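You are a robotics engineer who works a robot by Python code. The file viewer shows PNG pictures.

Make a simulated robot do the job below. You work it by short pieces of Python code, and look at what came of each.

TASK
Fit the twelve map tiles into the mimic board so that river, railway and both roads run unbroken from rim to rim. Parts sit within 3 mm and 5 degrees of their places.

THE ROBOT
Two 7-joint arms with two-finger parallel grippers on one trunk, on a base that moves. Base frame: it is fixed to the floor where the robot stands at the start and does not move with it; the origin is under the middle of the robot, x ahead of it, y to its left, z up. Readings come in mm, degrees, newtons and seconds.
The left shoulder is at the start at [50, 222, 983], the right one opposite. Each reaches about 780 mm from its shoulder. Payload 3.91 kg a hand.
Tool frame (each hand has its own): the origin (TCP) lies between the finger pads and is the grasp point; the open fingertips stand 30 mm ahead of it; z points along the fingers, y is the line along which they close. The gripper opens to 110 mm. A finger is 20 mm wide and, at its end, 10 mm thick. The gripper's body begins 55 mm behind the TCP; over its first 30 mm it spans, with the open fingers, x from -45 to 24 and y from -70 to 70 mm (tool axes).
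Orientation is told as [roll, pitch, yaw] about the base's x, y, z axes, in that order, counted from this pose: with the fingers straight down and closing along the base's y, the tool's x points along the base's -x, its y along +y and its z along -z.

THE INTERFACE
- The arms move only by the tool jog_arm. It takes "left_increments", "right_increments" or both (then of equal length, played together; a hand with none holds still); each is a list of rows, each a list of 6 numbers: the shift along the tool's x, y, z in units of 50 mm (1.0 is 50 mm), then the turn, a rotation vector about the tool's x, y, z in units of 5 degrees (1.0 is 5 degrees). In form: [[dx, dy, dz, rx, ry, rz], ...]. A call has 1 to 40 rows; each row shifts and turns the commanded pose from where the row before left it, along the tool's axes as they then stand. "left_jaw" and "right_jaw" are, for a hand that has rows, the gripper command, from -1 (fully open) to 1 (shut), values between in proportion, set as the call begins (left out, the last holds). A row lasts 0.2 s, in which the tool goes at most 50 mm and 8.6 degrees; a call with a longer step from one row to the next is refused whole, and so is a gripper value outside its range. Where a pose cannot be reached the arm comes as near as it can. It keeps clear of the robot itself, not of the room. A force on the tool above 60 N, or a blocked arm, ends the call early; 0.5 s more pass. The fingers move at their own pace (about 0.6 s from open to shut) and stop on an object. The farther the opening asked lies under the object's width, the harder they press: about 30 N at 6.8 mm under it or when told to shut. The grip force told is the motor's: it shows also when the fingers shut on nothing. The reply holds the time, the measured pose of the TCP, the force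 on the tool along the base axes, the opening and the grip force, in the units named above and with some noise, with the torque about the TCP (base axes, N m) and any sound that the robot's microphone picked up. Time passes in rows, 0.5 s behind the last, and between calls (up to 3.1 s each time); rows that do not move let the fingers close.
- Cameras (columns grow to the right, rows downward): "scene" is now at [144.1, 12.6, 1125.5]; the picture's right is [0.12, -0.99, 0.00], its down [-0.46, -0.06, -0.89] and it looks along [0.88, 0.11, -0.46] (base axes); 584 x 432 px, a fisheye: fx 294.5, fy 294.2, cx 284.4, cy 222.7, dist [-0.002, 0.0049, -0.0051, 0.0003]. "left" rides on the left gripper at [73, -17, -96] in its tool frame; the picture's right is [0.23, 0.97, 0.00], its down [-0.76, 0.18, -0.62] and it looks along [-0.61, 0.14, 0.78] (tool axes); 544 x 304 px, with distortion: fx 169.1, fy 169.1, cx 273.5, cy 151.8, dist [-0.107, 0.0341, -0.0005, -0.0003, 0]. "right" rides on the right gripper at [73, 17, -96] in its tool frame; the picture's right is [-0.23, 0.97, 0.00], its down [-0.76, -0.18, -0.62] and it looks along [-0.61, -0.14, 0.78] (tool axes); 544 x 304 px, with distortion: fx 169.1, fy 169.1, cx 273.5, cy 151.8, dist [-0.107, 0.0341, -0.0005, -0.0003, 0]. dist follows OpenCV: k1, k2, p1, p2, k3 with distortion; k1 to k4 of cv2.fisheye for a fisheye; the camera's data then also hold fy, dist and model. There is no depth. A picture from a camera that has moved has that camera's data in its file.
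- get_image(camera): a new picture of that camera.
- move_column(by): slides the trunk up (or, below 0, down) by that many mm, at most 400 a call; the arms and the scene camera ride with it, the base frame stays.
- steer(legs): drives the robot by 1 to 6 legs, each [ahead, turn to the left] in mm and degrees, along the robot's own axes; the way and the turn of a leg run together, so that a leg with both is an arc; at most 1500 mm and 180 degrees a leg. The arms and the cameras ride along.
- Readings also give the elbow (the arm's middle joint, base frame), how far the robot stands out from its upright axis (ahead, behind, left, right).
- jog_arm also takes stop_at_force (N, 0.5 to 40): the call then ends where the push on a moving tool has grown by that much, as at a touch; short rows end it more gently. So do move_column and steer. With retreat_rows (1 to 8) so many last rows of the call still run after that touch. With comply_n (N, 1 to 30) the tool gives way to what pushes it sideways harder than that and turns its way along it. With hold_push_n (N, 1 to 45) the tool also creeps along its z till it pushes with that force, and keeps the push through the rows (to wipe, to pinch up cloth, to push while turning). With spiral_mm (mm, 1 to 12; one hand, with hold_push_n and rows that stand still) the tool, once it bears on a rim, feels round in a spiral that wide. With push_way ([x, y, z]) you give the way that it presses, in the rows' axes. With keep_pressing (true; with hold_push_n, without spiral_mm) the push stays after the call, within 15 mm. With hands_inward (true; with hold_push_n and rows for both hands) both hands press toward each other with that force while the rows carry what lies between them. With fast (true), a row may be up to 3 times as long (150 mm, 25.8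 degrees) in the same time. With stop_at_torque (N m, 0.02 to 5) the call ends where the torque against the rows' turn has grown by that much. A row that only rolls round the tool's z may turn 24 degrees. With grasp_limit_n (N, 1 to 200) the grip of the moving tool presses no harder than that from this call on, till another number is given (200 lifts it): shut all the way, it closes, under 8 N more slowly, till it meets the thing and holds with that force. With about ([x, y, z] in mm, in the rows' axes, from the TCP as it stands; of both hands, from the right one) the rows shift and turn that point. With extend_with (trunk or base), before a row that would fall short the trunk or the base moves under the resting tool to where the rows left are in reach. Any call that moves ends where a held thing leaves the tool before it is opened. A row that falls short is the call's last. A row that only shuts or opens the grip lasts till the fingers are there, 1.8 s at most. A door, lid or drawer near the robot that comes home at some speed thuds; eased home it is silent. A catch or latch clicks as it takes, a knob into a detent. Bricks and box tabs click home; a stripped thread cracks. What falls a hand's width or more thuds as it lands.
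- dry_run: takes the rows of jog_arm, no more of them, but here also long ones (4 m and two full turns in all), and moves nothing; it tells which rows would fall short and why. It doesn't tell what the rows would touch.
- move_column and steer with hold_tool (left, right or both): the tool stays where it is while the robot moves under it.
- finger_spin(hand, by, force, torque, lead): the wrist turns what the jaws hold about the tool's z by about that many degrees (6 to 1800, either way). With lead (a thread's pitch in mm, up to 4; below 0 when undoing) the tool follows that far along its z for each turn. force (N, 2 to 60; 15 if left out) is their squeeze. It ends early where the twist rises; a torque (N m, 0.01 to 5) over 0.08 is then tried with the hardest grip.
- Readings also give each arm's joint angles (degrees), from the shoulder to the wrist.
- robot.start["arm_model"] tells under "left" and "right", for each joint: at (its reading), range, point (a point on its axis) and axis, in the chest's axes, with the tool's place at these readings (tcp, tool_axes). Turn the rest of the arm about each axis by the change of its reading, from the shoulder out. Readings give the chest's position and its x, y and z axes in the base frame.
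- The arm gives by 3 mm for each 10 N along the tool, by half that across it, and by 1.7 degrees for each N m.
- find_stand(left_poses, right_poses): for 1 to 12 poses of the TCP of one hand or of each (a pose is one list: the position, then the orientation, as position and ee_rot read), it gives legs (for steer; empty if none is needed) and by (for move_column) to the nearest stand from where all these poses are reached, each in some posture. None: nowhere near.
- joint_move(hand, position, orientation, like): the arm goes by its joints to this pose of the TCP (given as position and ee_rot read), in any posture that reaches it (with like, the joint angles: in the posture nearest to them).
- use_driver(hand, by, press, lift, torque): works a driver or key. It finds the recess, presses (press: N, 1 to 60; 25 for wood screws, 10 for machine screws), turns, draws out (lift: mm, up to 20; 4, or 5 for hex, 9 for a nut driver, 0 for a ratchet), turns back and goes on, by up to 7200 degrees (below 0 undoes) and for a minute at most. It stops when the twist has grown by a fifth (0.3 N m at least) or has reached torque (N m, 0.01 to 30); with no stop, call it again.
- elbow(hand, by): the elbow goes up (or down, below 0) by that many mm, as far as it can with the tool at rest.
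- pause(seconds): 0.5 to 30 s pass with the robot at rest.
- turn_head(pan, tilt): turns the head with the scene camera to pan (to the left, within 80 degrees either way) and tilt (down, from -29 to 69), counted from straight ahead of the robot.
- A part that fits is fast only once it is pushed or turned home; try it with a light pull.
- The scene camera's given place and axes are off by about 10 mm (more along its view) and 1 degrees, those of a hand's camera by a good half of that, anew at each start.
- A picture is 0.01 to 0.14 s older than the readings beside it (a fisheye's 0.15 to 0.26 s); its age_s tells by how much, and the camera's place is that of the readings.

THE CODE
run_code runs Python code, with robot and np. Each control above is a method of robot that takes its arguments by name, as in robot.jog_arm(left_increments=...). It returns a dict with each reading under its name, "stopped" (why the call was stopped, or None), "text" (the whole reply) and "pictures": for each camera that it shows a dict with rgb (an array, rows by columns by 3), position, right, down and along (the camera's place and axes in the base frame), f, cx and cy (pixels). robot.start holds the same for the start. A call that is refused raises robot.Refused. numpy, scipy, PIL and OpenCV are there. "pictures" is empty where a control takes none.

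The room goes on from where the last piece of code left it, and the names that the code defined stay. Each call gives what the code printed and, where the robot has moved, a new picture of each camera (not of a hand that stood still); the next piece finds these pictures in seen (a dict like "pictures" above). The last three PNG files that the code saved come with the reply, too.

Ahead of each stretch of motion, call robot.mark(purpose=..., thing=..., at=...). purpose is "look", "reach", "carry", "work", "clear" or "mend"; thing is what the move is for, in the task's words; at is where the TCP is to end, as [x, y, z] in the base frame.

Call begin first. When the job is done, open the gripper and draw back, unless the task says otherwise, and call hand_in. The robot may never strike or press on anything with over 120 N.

Request:
begin()

```text
The code runs in /workdir/runs/start0.
time_s: 0.0
left_position: [481.2, 294.9, 1036.6]
left_ee_rot: [0.1, -0.1, 0.0]
left_ft_force: [0.4, 0.0, 0.0]
left_ft_torque: [-0.02, 0.02, -0.02]
left_gripper_width: 110.1
left_grasp_force: 0.0
left_joint angles: [120.2, 43.3, -91.4, 71.0, -74.5, 115.2, -149.0]
left_elbow: [248.5, 411.0, 1100.1]
right_position: [366.0, -169.8, 1041.8]
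right_ee_rot: [-0.1, -0.1, -0.1]
right_ft_force: [-0.4, -0.5, 0.3]
right_ft_torque: [0.0, 0.02, 0.0]
right_gripper_width: 110.1
right_grasp_force: 0.1
right_joint angles: [118.6, 40.8, -77.3, 100.3, -60.5, 115.2, -111.3]
right_elbow: [257.9, -402.3, 1103.4]
trunk travel left (down, up): [-225.0, 257.0]
robot x, y, heading: [2.2, 1.7, -0.0]
stands out: [528.0, 293.0, 472.0, 469.0]
chest position: [0.2, 0.7, 982.7]
chest axes: [[1.0, 0.0, 0.0], [0.0, 1.0, 0.0], [0.0, 0.0, 1.0]]
head pan, tilt: [6.9, 27.3]
at 0 s; pictures: scene, right, left
```

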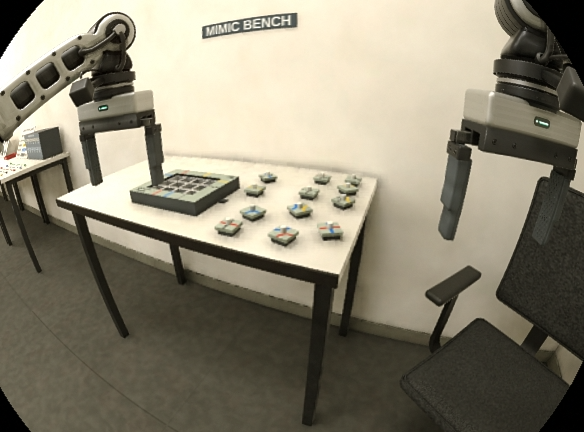

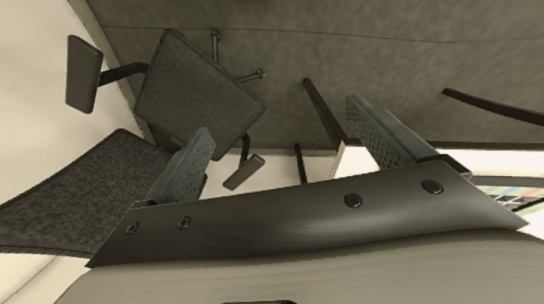

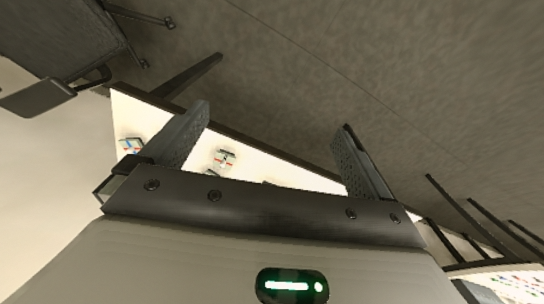

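```python
import cv2, json
from PIL import Image
st=robot.start
print(st.keys())
for k,p in st['pictures'].items():
    print(k,{a:(b if a!='rgb' else b.shape) for a,b in p.items()})
print(st['arm_model'])
im=st['pictures']['scene']['rgb']
c=im[140:300,40:400]
Image.fromarray(c).resize((1440,640),Image.LANCZOS).save('a.png')
```

```text
dict_keys(['stopped', 'text', 'time_s', 'left_position', 'left_ee_rot', 'left_ft_force', 'left_ft_torque', 'left_gripper_width', 'left_grasp_force', 'left_joint angles', 'left_elbow', 'right_position', 'right_ee_rot', 'right_ft_force', 'right_ft_torque', 'right_gripper_width', 'right_grasp_force', 'right_joint angles', 'right_elbow', 'trunk travel left (down, up)', 'robot x, y, heading', 'stands out', 'chest position', 'chest axes', 'head pan, tilt', 'pictures', 'arm_model'])
scene {'position': array([ 144.1,   12.6, 1125.5]), 'right': array([ 0.1206, -0.9927,  0.    ]), 'down': array([-0.4557, -0.0554, -0.8884]), 'along': array([ 0.8819,  0.1071, -0.459 ]), 'f': 294.5, 'cx': 284.4, 'cy': 222.7, 'fy': 294.2, 'dist': array([-0.002 ,  0.0049, -0.0051,  0.0003]), 'model': 'fisheye', 'age_s': 0.182, 'rgb': (432, 584, 3)}
right {'position': array([ 293.8, -152.5, 1138.4]), 'right': array([ 2.277e-01,  9.737e-01, -6.000e-04]), 'down': array([ 0.7611, -0.1777,  0.6237]), 'along': array([ 0.6073, -0.1425, -0.7816]), 'f': 169.1, 'cx': 273.5, 'cy': 151.8, 'fy': 169.1, 'dist': array([-0.107 ,  0.0341, -0.0005, -0.0003,  0.    ]), 'model': 'radial', 'age_s': 0.021, 'rgb': (304, 544, 3)}
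left {'position': array([ 407. ,  279.1, 1132. ]), 'right': array([-2.284e-01,  9.735e-01,  4.000e-04]), 'down': array([0.7612, 0.1784, 0.6236]), 'along': array([ 0.607 ,  0.1427, -0.7818]), 'f': 169.1, 'cx': 273.5, 'cy': 151.8, 'fy': 169.1, 'dist': array([-0.107 ,  0.0341, -0.0005, -0.0003,  0.    ]), 'model': 'radial', 'age_s': 0.028, 'rgb': (304, 544, 3)}
{'left': {'at': [120.22, 43.28, -91.41, 71.02, -74.54, 115.16, -148.98], 'range': [[-66.0, 170.0], [-23.0, 147.0], [-147.0, 147.0], [2.0, 144.0], [-164.0, 164.0], [-115.0, 115.0], [-172.0, 172.0]], 'point': [[50.0, 157.8, 0.0], [50.0, 222.2, 0.0], [106.2, 283.4, 32.7], [249.3, 411.7, 115.5], [328.8, 386.5, 159.5], [480.9, 295.4, 242.8], [480.9, 295.4, 187.8]], 'axis': [[0.0, -1.0, 0.0], [-0.5033, 0.0, 0.8641], [-0.6291, -0.6855, -0.3664], [0.4886, 0.0179, -0.8723], [-0.7763, 0.4653, -0.4252], [0.5142, 0.8577, -0.0001], [0.0, 0.0001, 1.0]], 'slides': [False, False, False, False, False, False, False], 'tcp': [480.9, 295.4, 52.8], 'tool_axes': [[-1.0, -0.0013, 0.0], [-0.0013, 1.0, -0.0001], [0.0, -0.0001, -1.0]]}, 'right': {'at': [118.55, 40.8, -77.29, 100.31, -60.54, 115.16, -111.27], 'range': [[-66.0, 170.0], [-23.0, 147.0], [-147.0, 147.0], [2.0, 144.0], [-164.0, 164.0], [-115.0, 115.0], [-172.0, 172.0]], 'point': [[50.0, -157.8, 0.0], [50.0, -222.2, 0.0], [109.4, -280.6, 32.3], [257.0, -401.9, 117.6], [301.9, -334.4, 165.7], [366.3, -169.3, 249.0], [366.2, -169.3, 194.0]], 'axis': [[0.0, -1.0, 0.0], [0.478, 0.0, -0.8784], [0.6649, -0.6535, 0.3618], [-0.5926, -0.1666, 0.7881], [0.3284, 0.8434, 0.4252], [-0.9319, 0.3628, 0.0001], [-0.0001, 0.0, -1.0]], 'slides': [False, False, False, False, False, False, False], 'tcp': [366.2, -169.3, 59.0], 'tool_axes': [[-1.0, 0.0001, 0.0001], [0.0001, 1.0, 0.0], [-0.0001, 0.0, -1.0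]]}}
at 0 s; pictures: a.png
```

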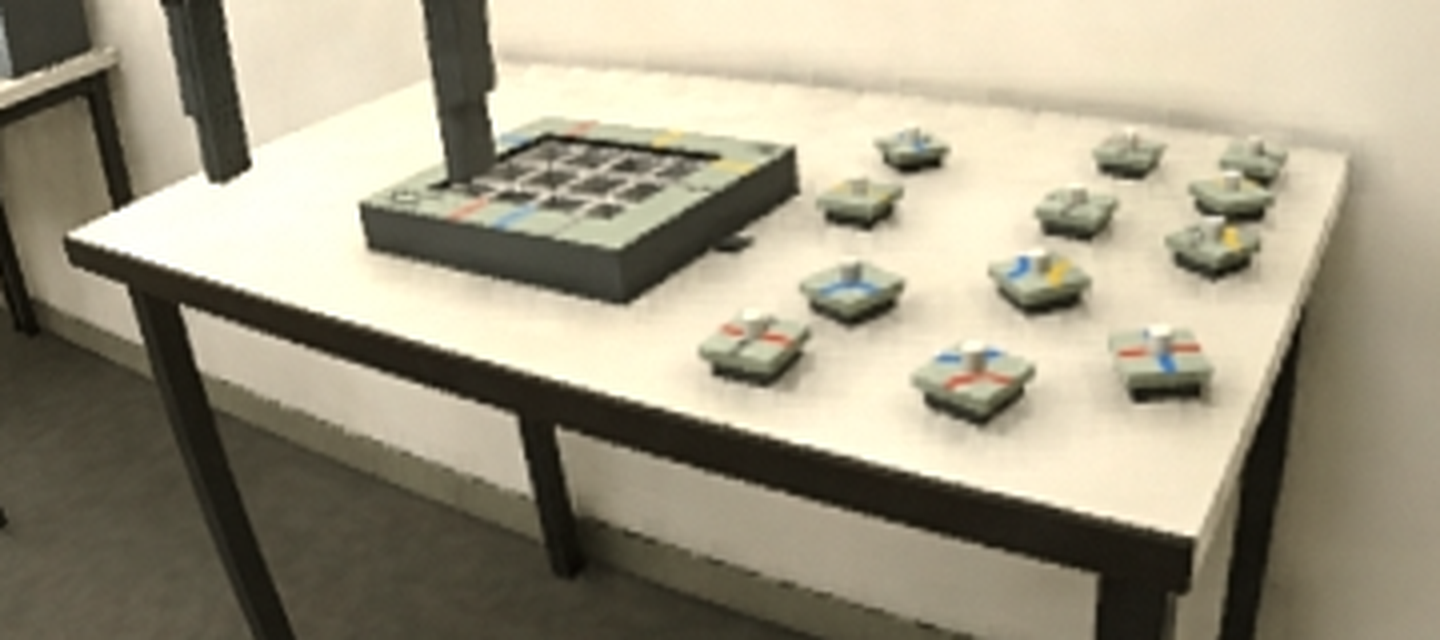

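```python
def Kof(p): return np.array([[p['f'],0,p['cx']],[0,p.get('fy',p['f']),p['cy']],[0,0,1.]])
def Rof(p):
    R=np.array([p['right'],p['down'],p['along']]).T
    u,s,vt=np.linalg.svd(R); return u@vt
def rays(p,uv):
    uv=np.array(uv,float).reshape(-1,1,2)
    if p['model']=='fisheye':
        d=(uv.reshape(-1,2)-[p['cx'],p['cy']])/[p['f'],p['fy']]
        td=np.linalg.norm(d,axis=1); th=td.copy(); k=p['dist']
        for i in range(20): th=td/(1+k[0]*th**2+k[1]*th**4+k[2]*th**6+k[3]*th**8)
        v=np.c_[d/np.maximum(td,1e-9)[:,None]*np.sin(th)[:,None],np.cos(th)]
    else:
        n=cv2.undistortPointsIter(uv,Kof(p),np.array(p['dist'],float),None,None,(3,100,1e-9)).reshape(-1,2)
        v=np.c_[n,np.ones(len(n))]; v/=np.linalg.norm(v,axis=1)[:,None]
    return v@Rof(p).T
def onz(p,uv,z):
    r=rays(p,uv); o=np.array(p['position']); t=(z-o[2])/r[:,2]
    return o+r*t[:,None]
def proj(p,X):
    X=np.array(X,float).reshape(-1,3); c=(X-p['position'])@Rof(p)
    if p['model']=='fisheye':
        r=np.linalg.norm(c[:,:2],axis=1); th=np.arctan2(r,c[:,2]); k=p['dist']
        td=th*(1+k[0]*th**2+k[1]*th**4+k[2]*th**6+k[3]*th**8)
        d=c[:,:2]/np.maximum(r,1e-9)[:,None]*td[:,None]
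    else:
        n=c[:,:2]/np.maximum(c[:,2:],1e-3); k=p['dist']; r2=(n**2).sum(1)
        rad=1+k[0]*r2+k[1]*r2**2+k[4]*r2**3
        x,y=n.T
        d=np.c_[x*rad+2*k[2]*x*y+k[3]*(r2+2*x*x), y*rad+k[2]*(r2+2*y*y)+2*k[3]*x*y]
    return d*[p['f'],p['fy']]+[p['cx'],p['cy']]
p=st['pictures']['scene']
print(onz(p,[[309,426],[126,337],[182,284],[345,335]],0))
for z in (700,750,780,800,850):
    print(z,onz(p,[[338.5,274],[56,199],[377,178],[165,155]],z).round())
print(onz(p,[[40+620/4,140+250/4],[40+360/4,140+203/4],[40+795/4,140+145/4],[40+545/4,140+118/4]],820).round())
```

```text
[[ 629.34939376  -23.55820197    0.        ]
 [ 919.79225303  936.92999058    0.        ]
 [1410.37102244  803.64235095    0.        ]
 [1134.48932997 -170.5391123     0.        ]]
700 [[ 712.  -49.  700.]
 [1080. 1272.  700.]
 [1473. -268.  700.]
 [1827. 1004.  700.]]
750 [[ 645.  -42.  750.]
 [ 970. 1124.  750.]
 [1317. -235.  750.]
 [1629.  888.  750.]]
780 [[ 605.  -37.  780.]
 [ 904. 1035.  780.]
 [1223. -215.  780.]
 [1510.  818.  780.]]
800 [[ 578.  -34.  800.]
 [ 860.  976.  800.]
 [1160. -202.  800.]
 [1431.  771.  800.]]
850 [[ 512.  -27.  850.]
 [ 750.  828.  850.]
 [1004. -169.  850.]
 [1233.  655.  850.]]
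[[ 820.  339.  820.]
 [ 896.  612.  820.]
 [1048.  276.  820.]
 [1120.  546.  820.]]
at 0 s; pictures: none, as the robot has not moved
```

```python
def c2(x,y): return [40+x/4-0.375,140+y/4-0.375]
tl=[c2(*a) for a in [(755,340),(975,378),(1160,355),(852,288),(1040,276),(1213,246),(1076,210),(860,198),(1231,195),(912,148),(1129,152),(1253,157)]]
for H in (750,770):
    C=onz(p,[c2(1195,538),c2(66,238),c2(1350,153),c2(500,62)],H)
    v=C[1]-C[0]; v/=np.linalg.norm(v); u=np.array([v[1],-v[0],0]); print(H,np.degrees(np.arctan2(u[1],u[0])),C.round())
    T=onz(p,tl,H+22)
    print(np.c_[T[:,:2],(T-C[0])@u,(T-C[0])@v].round())
    B=onz(p,[c2(620,250),c2(360,203),c2(795,145),c2(545,118)],H+48)
    print(np.c_[B[:,:2],(B-C[0])@u,(B-C[0])@v].round())
    B=onz(p,[c2(625,302),c2(368,248),c2(799,192)],H)
    print(np.c_[B[:,:2],(B-C[0])@u,(B-C[0])@v].round())
    print(np.c_[(C-C[0])@u,(C-C[0])@v].round())
T=onz(p,tl,790)
print(robot.find_stand(right_poses=[[*t[:2],810,0,0,-16] for t in T]))
```

```text
750 -15.577676617052694 [[ 644.  -41.  750.]
 [ 969. 1121.  750.]
 [1318. -236.  750.]
 [1626.  889.  750.]]
[[ 7.950e+02  2.390e+02  6.900e+01  3.110e+02]
 [ 7.630e+02  9.000e+01  7.900e+01  1.590e+02]
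 [ 8.060e+02 -2.300e+01  1.510e+02  6.100e+01]
 [ 8.800e+02  1.930e+02  1.640e+02  2.890e+02]
 [ 9.170e+02  6.200e+01  2.340e+02  1.730e+02]
 [ 9.900e+02 -6.700e+01  3.400e+02  6.800e+01]
 [ 1.051e+03  4.200e+01  3.690e+02  1.900e+02]
 [ 1.057e+03  2.250e+02  3.260e+02  3.680e+02]
 [ 1.107e+03 -9.000e+01  4.590e+02  7.700e+01]
 [ 1.195e+03  2.050e+02  4.640e+02  3.850e+02]
 [ 1.210e+03 -1.000e+00  5.340e+02  1.910e+02]
 [ 1.216e+03 -1.200e+02  5.720e+02  7.800e+01]]
[[ 871.  364.  110.  452.]
 [ 954.  659.  110.  758.]
 [1117.  297.  364.  453.]
 [1195.  589.  362.  755.]]
[[ 883.  372.  119.  462.]
 [ 964.  669.  117.  770.]
 [1124.  298.  371.  456.]]
[[   0.    0.]
 [   0. 1207.]
 [ 701.   -6.]
 [ 696. 1160.]]
770 -15.5776766170527 [[ 618.  -38.  770.]
 [ 925. 1062.  770.]
 [1256. -222.  770.]
 [1547.  842.  770.]]
[[ 758.  226.   64.  293.]
 [ 728.   86.   73.  149.]
 [ 768.  -21.  140.   58.]
 [ 839.  183.  153.  272.]
 [ 873.   59.  219.  163.]
 [ 942.  -63.  319.   64.]
 [1000.   41.  347.  179.]
 [1006.  213.  306.  347.]
 [1053.  -85.  431.   72.]
 [1135.  194.  436.  363.]
 [1150.   -0.  502.  180.]
 [1156. -113.  538.   73.]]
[[ 827.  343.   99.  424.]
 [ 904.  620.   99.  711.]
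 [1058.  280.  338.  425.]
 [1131.  554.  336.  708.]]
[[ 843.  353.  112.  437.]
 [ 920.  634.  111.  729.]
 [1072.  283.  351.  432.]]
[[   0.    0.]
 [  -0. 1143.]
 [ 664.   -6.]
 [ 659. 1098.]]
{'stopped': None, 'text': 'legs: None\nby: None', 'legs': None, 'by': None, 'pictures': {}}
at 0 s; pictures: scene
```

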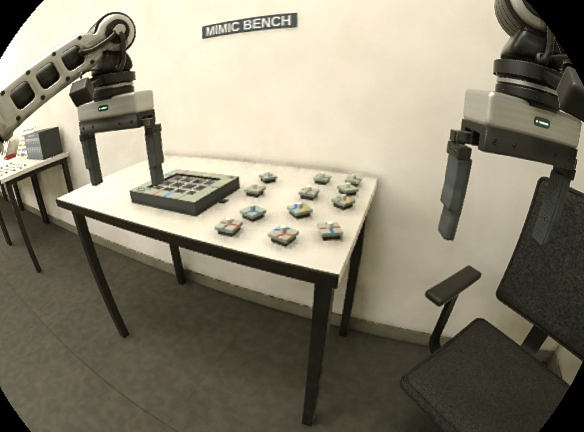

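```python
for t in T:
    r=robot.find_stand(right_poses=[[*t[:2],810,0,0,-16]]); print(t.round(),r['legs'],r['by'])
B=onz(p,[c2(585,175)],810)[0]; print(B)
print(robot.find_stand(right_poses=[[*B[:2],830,0,0,-16]])['text'])
print(robot.find_stand(right_poses=[[*B[:2],830,0,0,-16]]+[[*t[:2],810,0,0,-16] for t in T[:8]])['text'])
```

```text
[762. 228. 790.] [[0.0, 36.9], [375.0, 0.0], [0.0, -36.9]] 0.0
[731.  86. 790.] [[0.0, 14.0], [309.2, 0.0], [0.0, -14.0]] 0.0
[772. -21. 790.] [[300.0, 0.0]] 0.0
[843. 184. 790.] [[0.0, 31.0], [437.3, 0.0], [0.0, -31.0]] 0.0
[877.  60. 790.] [[0.0, 31.0], [437.3, 0.0], [0.0, -31.0]] 0.0
[947. -63. 790.] [[0.0, 33.7], [540.8, 0.0], [0.0, -33.7]] 0.0
[1005.   41.  790.] [[0.0, 35.5], [645.2, 0.0], [0.0, -35.5]] 0.0
[1011.  214.  790.] [[0.0, 35.5], [645.2, 0.0], [0.0, -35.5]] 0.0
[1058.  -85.  790.] [[0.0, 33.7], [540.8, 0.0], [0.0, -3.7]] 0.0
[1141.  195.  790.] [[0.0, 36.9], [750.0, 0.0], [0.0, -21.9]] -100.0
[1156.   -0.  790.] [[0.0, 36.9], [750.0, 0.0], [0.0, -21.9]] -100.0
[1162. -113.  790.] None None
[995.32840049 448.08805339 810.        ]
legs: [[0.0, 45.0], [742.5, 0.0], [0.0, -45.0]]
by: 0.0
legs: [[0.0, 40.6], [691.5, 0.0], [0.0, -40.6]]
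by: -100.0
at 0 s; pictures: scene
```

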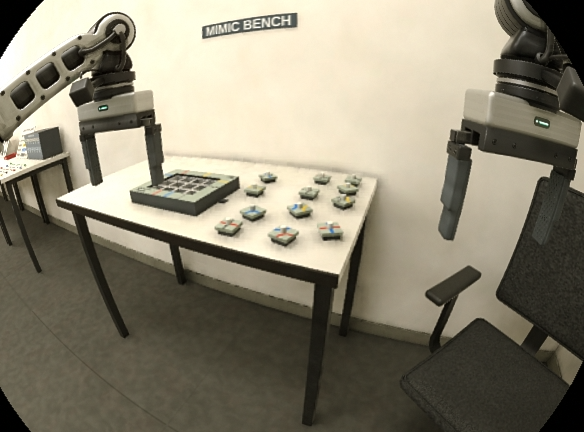

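```python
from scipy.spatial.transform import Rotation as Rot
from scipy.optimize import least_squares
AM=st['arm_model']
R0=np.diag([-1.,1,-1])
def rotm(a,t):
    a=np.asarray(a,float); a=a/np.linalg.norm(a); K=np.array([[0,-a[2],a[1]],[a[2],0,-a[0]],[-a[1],a[0],0]])
    return np.eye(3)+np.sin(t)*K+(1-np.cos(t))*K@K
def fk(q,h='right',full=False):
    m=AM[h]; R=np.eye(3); t=np.zeros(3); P=[];A=[]
    for i in range(7):
        pt=np.array(m['point'][i]); ax=np.array(m['axis'][i])
        P.append(R@pt+t); A.append(R@ax)
        Ri=rotm(ax,np.radians(q[i]-m['at'][i])); ti=pt-Ri@pt
        t=R@ti+t; R=R@Ri
    x=R@np.array(m['tcp'])+t; Rt=R@np.array(m['tool_axes']).T
    return (x,Rt,np.array(P),np.array(A)) if full else (x,Rt)
def ik(x,Rt,q0,h='right',marg=4,it=80):
    lo,hi=np.array(AM[h]['range']).T; lo=lo+marg; hi=hi-marg
    q=np.clip(np.array(q0,float),lo,hi)
    for k in range(it):
        xx,RR,P,A=fk(q,h,True)
        e=np.r_[(x-xx)/300,Rot.from_matrix(Rt@RR.T).as_rotvec()]
        if np.linalg.norm(e)<1e-3: return q,True
        J=np.r_[np.cross(A,xx-P).T/300,A.T]
        w=np.ones(7)
        for _ in range(3):
            Jw=J*w; dq=np.degrees(Jw.T@np.linalg.solve(Jw@Jw.T+1e-3*np.eye(6),e))
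            bad=((q<=lo+1e-6)&(dq<0))|((q>=hi-1e-6)&(dq>0))
            if not bad.any(): break
            w[bad]=0
        dq*=min(1,15/max(np.abs(dq).max(),1e-9)); q=np.clip(q+dq,lo,hi)
    return q,False
def Rpose(r,pi,y): return Rot.from_euler('xyz',[r,pi,y],degrees=True).as_matrix()@R0
q0=np.array(AM['right']['at'])
for dz in (-120,-170,-250):
  print('dz',dz)
  for x in range(650,99,-75):
    s=''
    for y in range(300,-751,-75):
        X=np.array([x,y,dz])
        q,ok=ik(X,Rpose(0,0,np.degrees(np.arctan2(y+222,x-50))),[60,40,-50,90,-60,90,-60])
        s+=(' %4d/%4d'%(q[5],q[6]) if ok else '     .    ')
    print(x,s)
```

```text
dz -120
650      .         .         .         .         .         .         .         .         .         .         .         .         .         .         .    
575      .         .         .         .       99/-164  101/-155  100/-151  101/-149  100/-151   99/-155   98/-164     .         .         .         .    
500      .         .         .      102/-153  104/-145  106/-139  105/-136  105/-135  104/-136  103/-139  102/-145  100/-154     .         .         .    
425      .         .      103/-150  105/-140  108/-133  109/-128  108/-125  108/-124  107/-125  105/-128  104/-133  103/-141  101/-151     .         .    
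350      .         .      105/-140  108/-131  109/-123  109/-118  110/-114  109/-113  107/-114  105/-118  103/-124  103/-131  103/-141  100/-154     .    
275      .         .      107/-133  109/-123  110/-115  110/-108  110/-104     .      104/-105   96/-111   92/-118   91/-126   93/-134   99/-145  105/-168
200      .         .       98/-128  110/-117  110/-108     .         .         .         .         .       84/-115   84/-123   85/-131   88/-141   96/-156
125      .         .         .      110/-114  111/-103     .         .         .         .         .       86/-111   81/-120   82/-129   84/-139   89/-153
dz -170
650      .         .         .         .         .         .         .         .         .         .         .         .         .         .         .    
575      .         .         .         .       95/-162   98/-154   99/-150   97/-149   97/-150   96/-154   94/-163     .         .         .         .    
500      .         .         .       98/-153  101/-145  103/-140  104/-137  104/-136  101/-136  100/-139   98/-145   96/-153     .         .         .    
425      .         .       98/-150  102/-140  105/-134  107/-129  107/-126  107/-125  103/-126  101/-128   99/-133   98/-140   97/-151     .         .    
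350      .         .      101/-140  105/-132  108/-125  109/-120  109/-116  107/-115  102/-116   97/-119   93/-124   92/-131   94/-140   96/-153     .    
275      .         .      104/-133  107/-125  111/-117  111/-111     .         .       96/-107   85/-112   80/-118   79/-126   81/-134   87/-145   98/-165
200      .         .       99/-128  109/-119  110/-111     .         .         .         .         .       71/-114   71/-123   73/-131   78/-142   86/-155
125      .         .         .      109/-116     .         .         .         .         .         .       70/-111   67/-120   70/-130   73/-140   79/-153
dz -250
650      .         .         .         .         .         .         .         .         .         .         .         .         .         .         .    
575      .         .         .         .       88/-163   90/-155   91/-152   92/-151   91/-152   90/-156   88/-164     .         .         .         .    
500      .         .         .       91/-154   93/-146   95/-141   96/-138   95/-137   94/-138   93/-141   92/-146   89/-154     .         .         .    
425      .         .       91/-151   95/-142   97/-136   99/-131   98/-128   97/-127   94/-127   91/-130   89/-134   88/-141   88/-151     .         .    
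350      .         .       94/-142   98/-134  100/-128  102/-123  100/-120   97/-118   91/-117   84/-119   80/-124   78/-131   80/-140   85/-154     .    
275      .         .       97/-136  101/-128  104/-122  105/-117  103/-113     .       83/-107   72/-110   66/-116   64/-125   66/-135   72/-146   85/-165
200      .         .       99/-131  103/-124  107/-118     .         .         .         .         .       53/-109   53/-120   57/-131   63/-143   72/-157
125      .         .         .      105/-122  111/-116     .         .         .         .         .       43/-102   46/-117   51/-130   57/-142   66/-156
at 0 s; pictures: none, as the robot has not moved
```

```python
import time
t0=time.time()
def reach(X,seeds=([60,40,-50,90,-60,90,-60],[10,30,-10,110,-20,60,-60],[20,70,-60,120,-60,60,-60])):
    for s in seeds:
        for dy in (0,90):
            q,ok=ik(X,Rpose(0,0,dy+np.degrees(np.arctan2(X[1]+222,X[0]-50))),s,it=40)
            if ok: return q
    return None
for dz in (-250,-330,-400):
  print('dz',dz)
  for x in range(650,-101,-75):
    s=''
    for y in range(225,-751,-75):
        q=reach(np.array([x,y,dz]))
        s+=(' %4d/%3d'%(q[3],q[5]) if q is not None else '     .   ')
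    print('%4d'%x,s)
print(time.time()-t0)
```

```text
dz -250
 650      .        .        .        .        .        .        .        .        .        .        .        .        .        .   
 575      .        .        .      32/ 88   49/ 90   57/ 91   59/ 92   56/ 91   48/ 90   30/ 88     .        .        .        .   
 500      .        .      52/ 91   68/ 93   79/ 95   84/ 96   86/ 95   84/ 94   78/ 93   67/ 92   51/ 89     .        .        .   
 425      .      57/ 91   77/ 95   90/ 97   99/ 99  105/ 98  107/ 97  105/ 94   99/ 91   89/ 89   76/ 88   56/ 88     .        .   
 350      .      77/ 94   94/ 98  107/100  117/102  123/100  124/ 97  122/ 91  116/ 84  106/ 80   93/ 78   75/ 80   50/ 85     .   
 275      .      90/ 97  107/101  121/104  131/105  138/103     .     138/ 83  131/ 72  120/ 66  106/ 64   89/ 66   67/ 72   29/ 85
 200      .     100/ 99  117/103  132/107     .        .        .        .        .     131/ 53  116/ 53   98/ 57   77/ 63   47/ 72
 125      .        .     123/105  139/111     .        .        .        .        .     138/ 43  122/ 46  104/ 51   83/ 57   55/ 66
  50      .        .        .        .        .        .        .        .        .        .     124/ 40  106/ 49   85/ 55   58/ 64
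 -25      .        .     123/-106  139/-107     .        .        .        .        .     138/-16  122/ 18  104/ 39   83/ 56   55/ 65
-100      .     100/-105  117/-107  132/-107     .        .        .        .        .     131/-25  116/-34   98/ 36   77/ 51   47/ 68
dz -330
 650      .        .        .        .        .        .        .        .        .        .        .        .        .        .   
 575      .        .        .      10/ 78   40/ 81   49/ 82   52/ 83   49/ 82   39/ 81     .        .        .        .        .   
 500      .        .      44/ 82   62/ 85   73/ 86   79/ 86   80/ 86   78/ 84   72/ 83   61/ 82   42/ 80     .        .        .   
 425      .      50/ 83   71/ 86   85/ 89   94/ 89  100/ 89  101/ 87   99/ 84   94/ 81   84/ 78   70/ 77   48/ 78     .        .   
 350      .      71/ 87   89/ 90  102/ 92  111/ 93  117/ 91  119/ 87  117/ 81  111/ 74  101/ 69   88/ 67   70/ 69   42/ 75     .   
 275      .      85/ 90  102/ 93  115/ 96  125/ 96  132/ 93  134/ 85  131/ 74  125/ 63  114/ 56  101/ 53   84/ 55   61/ 62     .   
 200      .      95/ 92  111/ 96  125/100  136/100     .        .        .     136/ 50  124/ 41  110/ 40   93/ 43   72/ 50   38/ 64
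 125      .     100/103  117/ 99  132/104     .        .        .        .        .     131/ 29  116/ 29   99/ 35   78/ 44   48/ 55
  50      .        .     119/102  134/109     .        .        .        .        .     133/ 20  118/ 20  101/ 31   80/ 41   50/ 52
 -25      .     100/-103  117/-92  132/110     .        .        .        .        .     131/ 15  116/ 18   99/ 31   78/ 42   48/ 54
-100      .      95/-91  111/-92  125/-92     .        .        .        .     136/-49  124/-11  110/ 22   93/ 35   72/ 46   38/ 60
dz -400
 650      .        .        .        .        .        .        .        .        .        .        .        .        .        .   
 575      .        .        .        .      19/-72   35/ 73   38/ 74   34/ 73   15/-72     .        .        .        .        .   
 500      .        .      27/ 73   51/ 76   63/ 78   70/ 78   72/ 77   69/ 76   63/ 74   50/ 73   23/ 71     .        .        .   
 425      .        .      61/ 78   76/ 80   86/ 81   91/ 80   93/ 78   91/ 75   85/ 72   75/ 70   60/ 69   33/ 70     .        .   
 350      .      62/ 79   80/ 82   94/ 84  103/ 84  108/ 82  110/ 78  108/ 72  102/ 66   93/ 62   79/ 60   60/ 62   22/ 69     .   
 275      .      77/ 82   94/ 86  107/ 87  116/ 87  122/ 84  124/ 77  122/ 67  116/ 57  106/ 50   93/ 46   75/ 49   50/ 57     .   
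 200      .      86/ 85  103/ 89  116/ 91  127/ 91  133/ 86  135/ 76  133/ 61  126/ 47  116/ 36  102/ 32   85/ 35   62/ 44     .   
 125      .      92/ 88  109/ 92  122/ 96  133/ 96     .        .        .     132/ 38  122/ 25  108/ 19   91/ 25   69/ 35   32/ 55
  50      .      94/100  111/ 95  125/100  136/ 98     .        .        .     135/ 37  124/ 19  110/  7   93/ 19   71/ 32   37/ 68
 -25      .      92/-87  109/ 98  122/106  133/101     .        .        .     132/ 81  122/ 16  108/ -6   91/ 21   69/ 33   32/-52
-100      .      86/-77  103/106  116/107     .        .        .        .        .     116/ 81  102/ 27   85/ 28   62/ 44     .   
24.02112650871277
at 0 s; pictures: none, as the robot has not moved
```

```python
LOG=[]
def snap(cam,n=1,tag=''):
    rs=[robot.get_image(camera=cam) for i in range(n)]
    ps=[r['pictures'][cam] for r in rs]
    q=dict(ps[-1]); q['rgb']=np.mean([a['rgb'].astype(np.float32) for a in ps],0)
    for k in ('position','right','down','along'): q[k]=np.mean([a[k] for a in ps],0)
    q['cam']=cam; q['tag']=tag; q['rd']=[{k:v for k,v in r.items() if k not in('pictures',)} for r in rs]
    LOG.append(q); return q
def u8(a): return np.clip(a,0,255).astype(np.uint8)
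def show(q,box=None,s=3,name='a.png'):
    a=u8(q['rgb']) 
    if box: a=a[box[1]:box[3],box[0]:box[2]]
    Image.fromarray(a).resize((int(a.shape[1]*s),int(a.shape[0]*s)),Image.LANCZOS).save(name)
S0=snap('scene',6,'start')
print(S0['rd'][0]['text'])
robot.mark(purpose='reach',thing='map tiles',at=[640,250,1040])
r=robot.steer(legs=[[60,55],[440,-20]])
print(r['text'])
r=robot.turn_head(pan=-35,tilt=38)
print(r['text'])
S1=snap('scene',6,'mid')
show(S1,None,2.5)
```

```text
taken
time_s: 5.2
left_position: [553.8, 865.2, 1036.0]
left_ee_rot: [0.0, 0.0, 36.9]
left_ft_force: [0.4, -0.4, -0.3]
left_ft_torque: [-0.02, -0.02, 0.0]
left_gripper_width: 110.1
left_grasp_force: 0.0
left_joint angles: [120.2, 43.3, -91.3, 71.1, -74.6, 115.2, -149.0]
left_elbow: [299.7, 817.5, 1099.0]
right_position: [740.3, 424.6, 1041.8]
right_ee_rot: [0.0, 0.0, 36.9]
right_ft_force: [0.1, 0.0, 0.0]
right_ft_torque: [0.01, 0.02, 0.01]
right_gripper_width: 110.1
right_grasp_force: 0.1
right_joint angles: [118.5, 40.7, -77.2, 100.3, -60.5, 115.2, -111.2]
right_elbow: [790.8, 173.9, 1103.9]
trunk travel left (down, up): [-225.0, 257.0]
robot x, y, heading: [342.9, 339.8, 37.0]
stands out: [528.0, 293.0, 472.0, 468.0]
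chest position: [345.8, 339.7, 982.3]
chest axes: [[0.7999, 0.6001, 0.0003], [-0.6001, 0.7999, 0.0], [-0.0003, -0.0002, 1.0]]
head pan, tilt: [6.9, 27.3]
time_s: 6.7
left_position: [552.2, 865.8, 1035.2]
left_ee_rot: [0.0, 0.0, 36.9]
left_ft_force: [-0.5, -0.8, -0.2]
left_ft_torque: [0.0, -0.02, 0.03]
left_gripper_width: 110.1
left_grasp_force: 0.1
left_joint angles: [120.2, 43.4, -91.3, 71.1, -74.6, 115.2, -149.0]
left_elbow: [299.7, 817.4, 1100.0]
right_position: [741.3, 425.1, 1042.4]
right_ee_rot: [0.0, 0.0, 36.9]
right_ft_force: [0.0, -0.3, -0.8]
right_ft_torque: [0.0, 0.01, 0.0]
right_gripper_width: 110.1
right_grasp_force: 0.0
right_joint angles: [118.5, 40.7, -77.2, 100.3, -60.5, 115.2, -111.2]
right_elbow: [790.8, 173.9, 1103.9]
trunk travel left (down, up): [-225.0, 257.0]
robot x, y, heading: [343.3, 340.1, 37.0]
stands out: [528.0, 293.0, 472.0, 468.0]
chest position: [346.9, 339.2, 982.9]
chest axes: [[0.8001, 0.5999, 0.0], [-0.5999, 0.8001, 0.0], [0.0, 0.0, 1.0]]
head pan, tilt: [-34.9, 37.9]
at 7 s; pictures: scene, right, left, a.png
```

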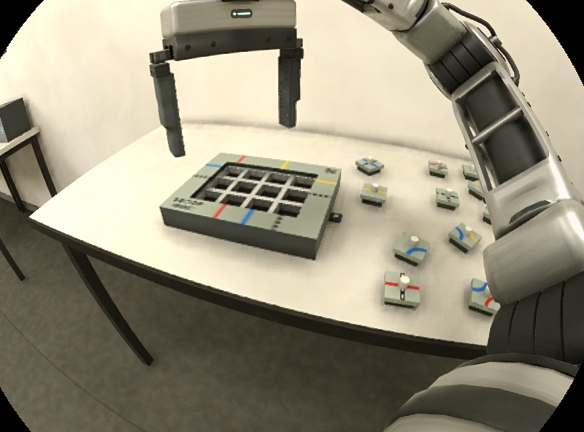

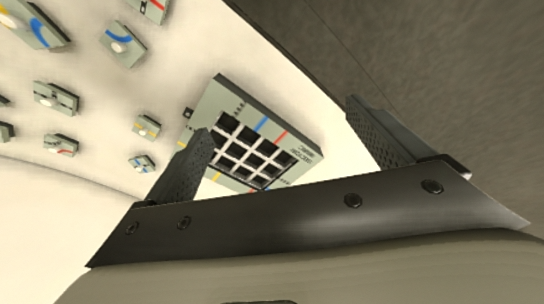

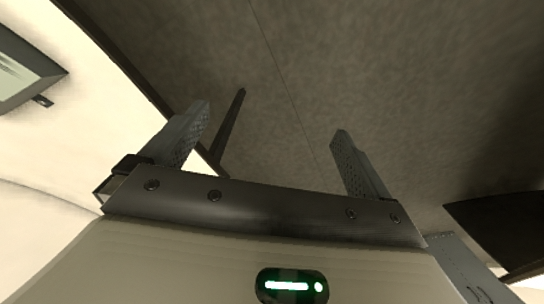

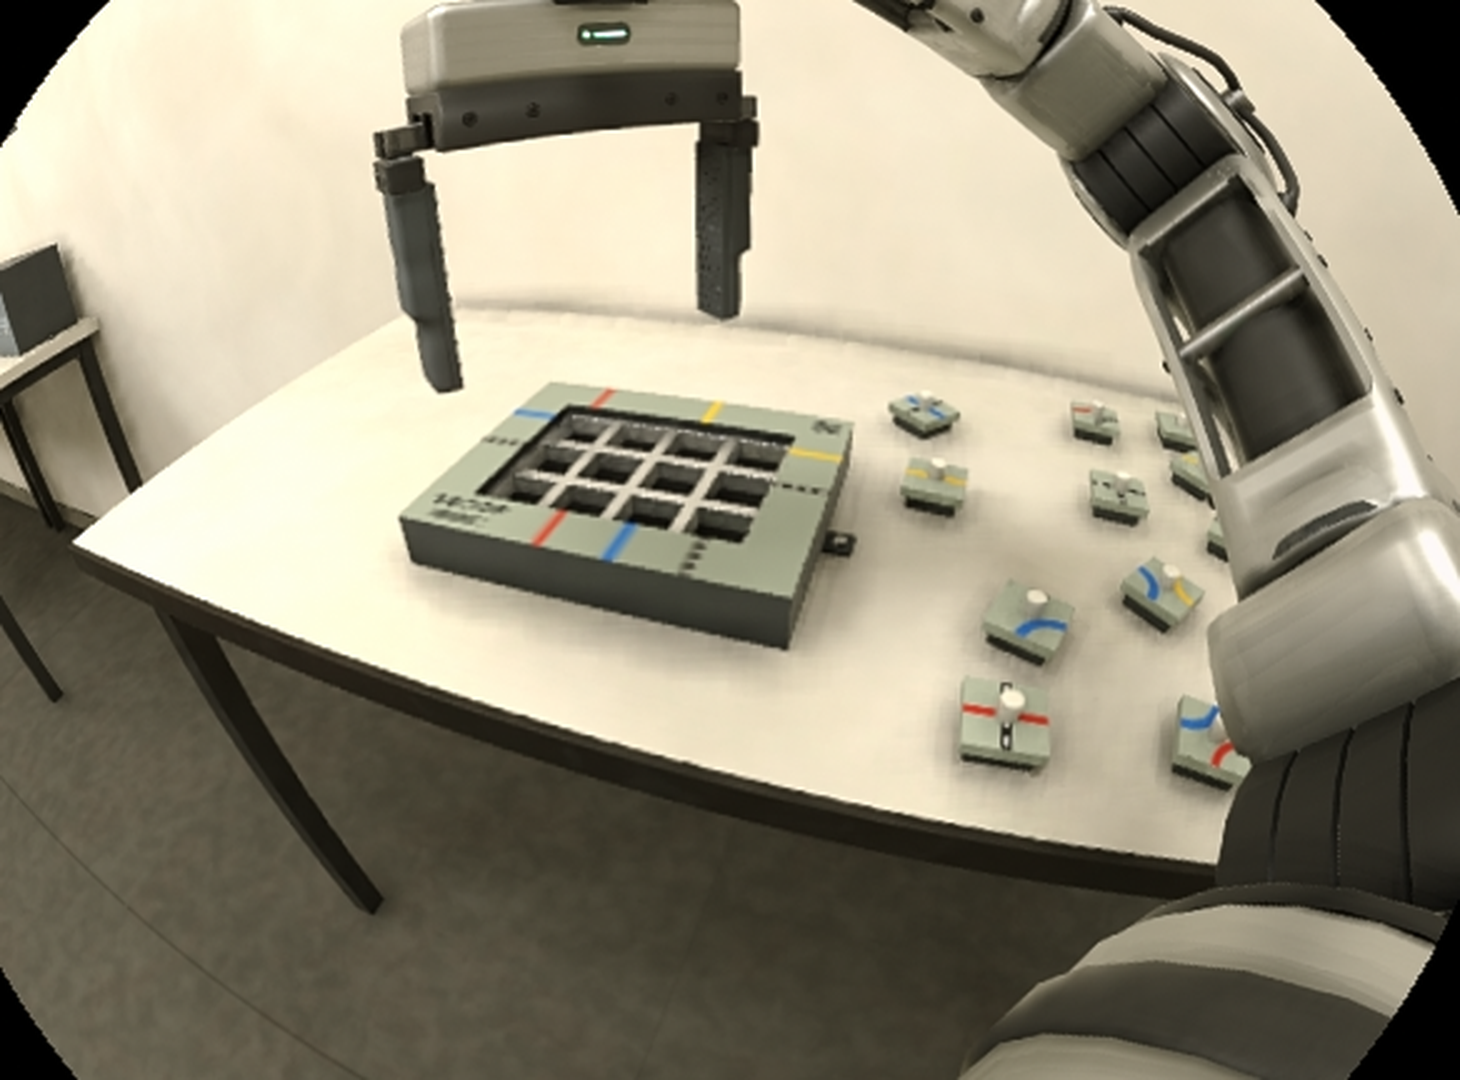

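```python
H1=snap('right',6,'mid'); L1=snap('left',4,'mid')
show(H1,(0,0,340,210),4.5,'a.png')
show(S1,(150,135,360,265),7,'b.png')
show(S1,(340,140,510,330),7,'c.png')
```

```text
at 7 s; pictures: a.png, b.png, c.png
```

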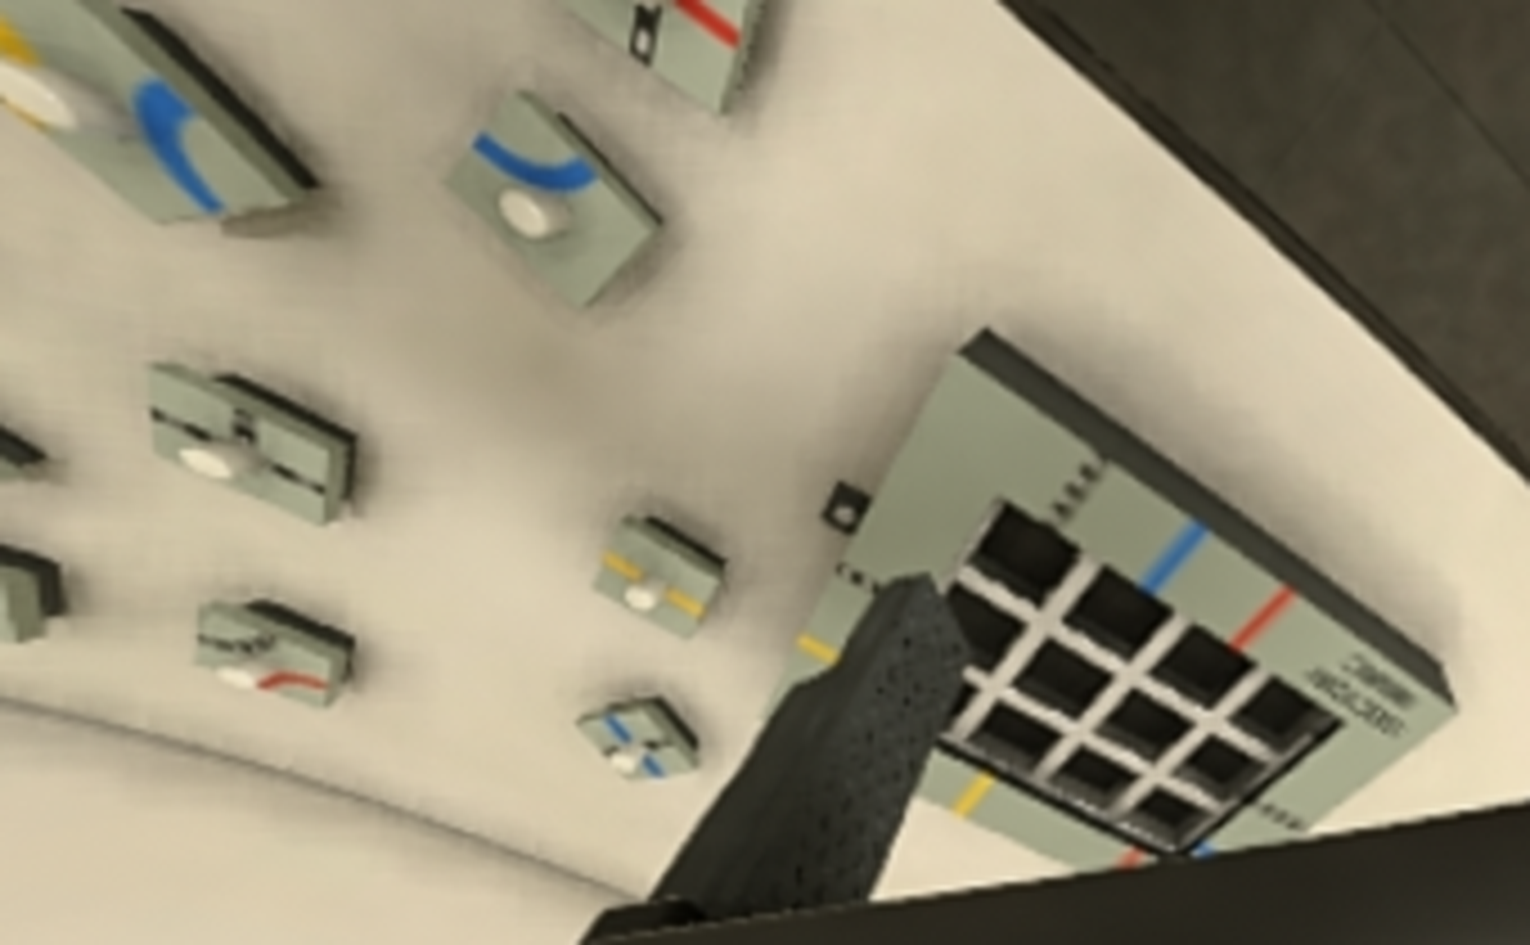

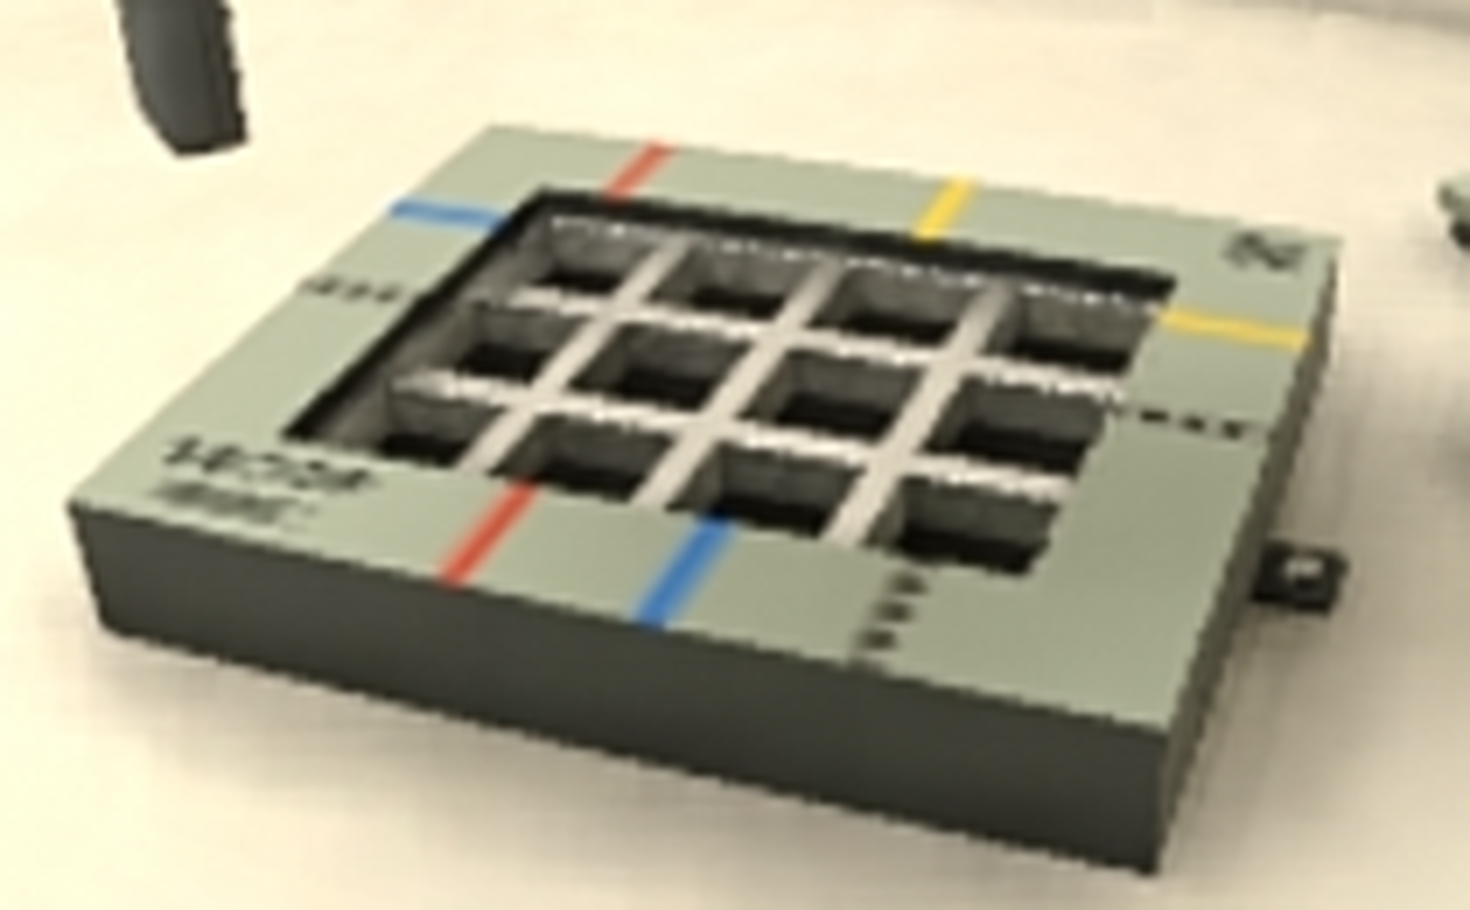

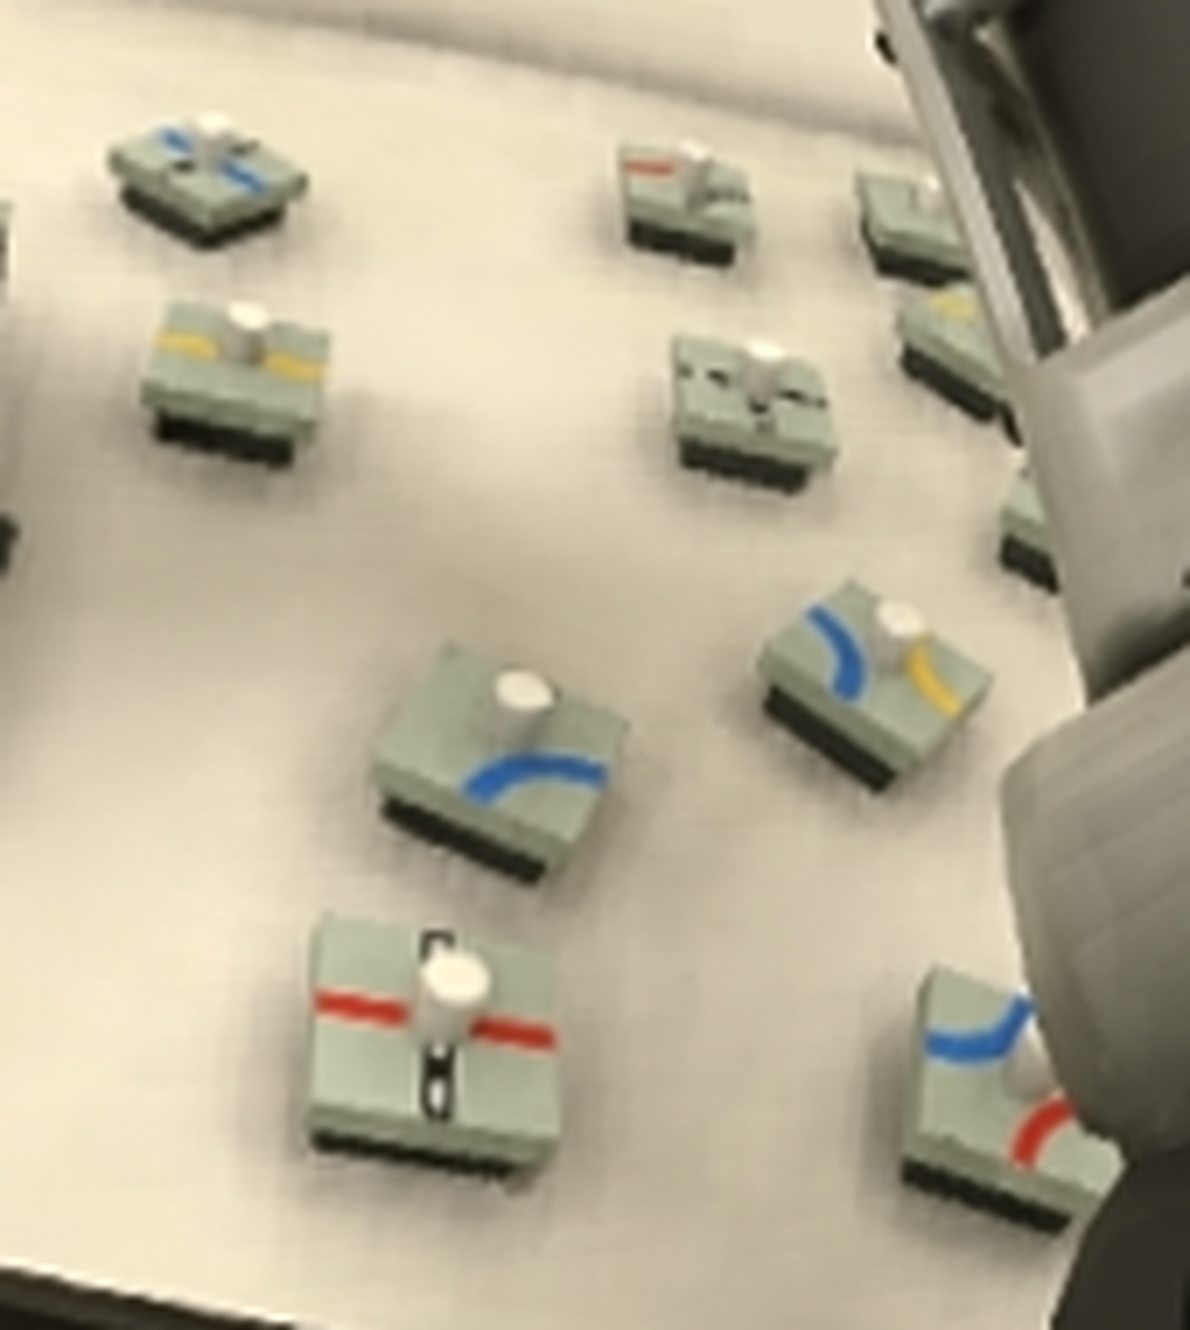

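```python
def uv(box,s,x,y): return [box[0]+(x+0.5)/s-0.5,box[1]+(y+0.5)/s-0.5]
def tri(obs):
    A=np.zeros((3,3));b=np.zeros(3)
    for q,w in obs:
        d=rays(q,[w])[0]; M=np.eye(3)-np.outer(d,d); A+=M; b+=M@q['position']
    X=np.linalg.solve(A,b)
    return X,[ (proj(q,X)[0]-w).round(1).tolist() for q,w in obs]
h=lambda x,y:uv((0,0),4.5,x,y); sb=lambda x,y:uv((150,135),7,x,y); sc=lambda x,y:uv((340,140),7,x,y); s0=lambda x,y:uv((40,140),4,x,y)
OB={'k0':[(S0,s0(754,316)),(S1,sc(456,977))],
'k3':[(S0,s0(851,261)),(S1,sc(524,690)),(H1,h(522,213))],
'k4':[(S0,s0(1040,250)),(S1,sc(900,617)),(H1,h(25,92))],
'k6':[(S0,s0(1077,187)),(S1,sc(767,350)),(H1,h(205,462))],
'k7':[(S0,s0(860,175)),(S1,sc(248,315)),(H1,h(642,597))],
'k9':[(S0,s0(912,128)),(S1,sc(213,122)),(H1,h(622,765))],
'k10':[(S0,s0(1129,131)),(S1,sc(692,150)),(H1,h(236,678))],
'bSE':[(S0,s0(620,250)),(S1,sb(1174,733)),(H1,h(957,352))],
'bSEb':[(S0,s0(625,302)),(S1,sb(1157,875)),(H1,h(987,326))],
'bSW':[(S0,s0(360,203)),(S1,sb(66,503)),(H1,h(1458,710))],
'bNE':[(S0,s0(795,145)),(S1,sb(1340,238))],
'bNW':[(S0,s0(545,118)),(S1,sb(490,124))],
'iSE':[(S1,sb(1029,576)),(H1,h(1004,501))],
'iSW':[(S1,sb(281,438)),(H1,h(1345,720))],
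'iNW':[(S1,sb(540,187)),(H1,h(1180,862))],
'tSW':[(S0,s0(66,238)),(S1,uv((0,0),2.5,73,542))]}
for k,o in OB.items():
    X,e=tri(o); print(k,X.round(1),e)
```

```text
k0 [724.  214.7 824.5] [[-0.4, 0.6], [0.6, -1.1]]
k3 [799.2 173.1 831. ] [[-0.2, -0.5], [3.9, -0.3], [5.1, 1.9]]
k4 [827.6  56.7 832.9] [[0.1, -0.8], [3.4, -1.2], [15.0, 4.9]]
k6 [957.7  37.6 830.7] [[0.5, -1.3], [2.1, -1.2], [8.5, -0.4]]
k7 [965.5 202.8 826.8] [[0.1, -0.2], [1.8, -0.9], [2.3, -0.2]]
k9 [1100.   184.5  825.3] [[0.6, -0.8], [1.0, -1.3], [2.8, -1.5]]
k10 [ 1.1025e+03 -4.0000e-01  8.3020e+02] [[0.5, -1.0], [1.5, -1.9], [6.8, -2.0]]
bSE [788.6 327.8 834.2] [[-1.2, 0.3], [2.5, 0.4], [0.1, 1.4]]
bSEb [786.6 328.9 796.9] [[-1.3, 0.6], [2.3, -0.2], [-0.1, 1.1]]
bSW [866.1 599.7 833.4] [[-2.6, -0.0], [-0.5, -0.1], [-4.0, -0.2]]
bNE [1017.   268.2  830.9] [[-0.1, 0.2], [0.1, -0.4]]
bNW [1109.4  542.6  823.6] [[-0.2, 0.3], [0.2, -0.5]]
iSE [840.8 360.2 834.6] [[0.3, -0.1], [0.2, 0.0]]
iSW [889.3 550.1 838.2] [[-2.0, -0.5], [-1.4, -0.6]]
iNW [1041.6  515.2  831.9] [[-2.0, -0.3], [-1.5, -0.6]]
tSW [ 894.  1022.8  784.2] [[-0.3, -0.0], [0.4, -0.0]]
at 7 s; pictures: none, as the robot has not moved
```

```python
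def corr(q,d):
    R=Rof(q); q2=dict(q); q2['position']=q['position']+R@d[:3]
    R2=R@Rot.from_rotvec(np.radians(d[3:6])).as_matrix(); q2['right'],q2['down'],q2['along']=R2.T
    if len(d)>6: q2['f']=q['f']*(1+d[6]/100); q2['fy']=q['fy']*(1+d[6]/100)
    return q2
keys=list(OB)
X0=np.array([tri(OB[k])[0] for k in keys])
def res(x):
    cs,ch=x[:6],x[6:12]; X=x[12:].reshape(-1,3); out=[]
    C={id(S0):corr(S0,cs),id(S1):corr(S1,cs),id(H1):corr(H1,ch)}
    for k,Xk in zip(keys,X):
        for q,w in OB[k]: out+=list((proj(C[id(q)],Xk)[0]-w)/0.4)
    kz=np.array([X[i,2] for i,k in enumerate(keys) if k[0]=='k']); out+=list((kz-kz.mean())/0.5)
    kz=np.array([X[i,2] for i,k in enumerate(keys) if k[0] in 'bi' and k!='bSEb']); out+=list((kz-kz.mean())/0.5)
    out+=[(X[keys.index('tSW'),2]-X[keys.index('bSEb'),2])/1]
    out+=list(cs/[7,7,12,.7,.7,.7])+list(ch/[4,4,7,.4,.4,.4])
    return np.array(out)
so=least_squares(res,np.r_[np.zeros(12),X0.ravel()],loss='soft_l1')
print(so.x[:12].round(2)); X=so.x[12:].reshape(-1,3)
for k,x in zip(keys,X): print(k,x.round(1))
print(res(so.x).round(1))
print(H1['position'],H1['along'],S1['position'],S1['along'])
```

```text
[ -0.56  -1.4  -14.28   0.17  -0.57   0.    -0.57   0.55   5.46  -0.16
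   0.59   0.73]
k0 [712.6 220.5 835.5]
k3 [795.9 180.8 835.8]
k4 [824.9  64.3 835.6]
k6 [951.9  47.  835.6]
k7 [955.2 212.4 835.6]
k9 [1084.5  194.8  835.6]
k10 [1093.    10.3  835.6]
bSE [783.7 335.2 841.9]
bSEb [783.  336.5 802. ]
bSW [860.  606.8 841.9]
bNE [1004.9  275.5  842.1]
bNW [1082.9  545.5  841.9]
iSE [836.3 365.7 841.9]
iSW [888.9 556.3 842. ]
iNW [1030.5  517.7  842.1]
tSW [ 875.4 1025.4  801.7]
[-0.5 -0.1  0.3 -0.2  0.5 -0.2  0.7  0.1  1.  -0.  -0.2  0.9 -0.5 -0.1
 -0.2  0.2  0.1 -0.9 -0.4  0.3 -0.1 -0.1 -0.7  0.3  0.2  0.4 -0.3  0.6
  0.3 -1.1  0.6  0.1  1.2 -0.2 -0.   0.3  0.6 -0.5  0.3 -0.1 -0.2  0.2
  0.1 -0.4  0.1 -0.2  0.4  2.2 -0.3 -0.8  0.  -0.4 -1.5 -0.2  0.3 -0.1
 -0.1 -0.   0.8  0.2 -0.4  0.3 -0.4 -0.7  0.2  0.1 -0.6 -0.4 -0.5 -0.5
  0.3  0.4  0.3  0.5 -0.6  1.5 -1.4  0.6  1.2 -2.1 -0.6  0.5 -0.2  0.3
  0.  -0.1  0.   0.   0.  -0.1 -0.1  0.3 -0.1 -0.2  0.1  0.2 -0.3 -0.1
 -0.2 -1.2  0.2 -0.8  0.  -0.1  0.1  0.8 -0.4  1.5  1.8]
[ 672.6  393.9 1138.9] [ 0.5703  0.2511 -0.7821] [ 476.8  367.2 1106.6] [ 0.7881  0.0264 -0.6149]
at 7 s; pictures: none, as the robot has not moved
```

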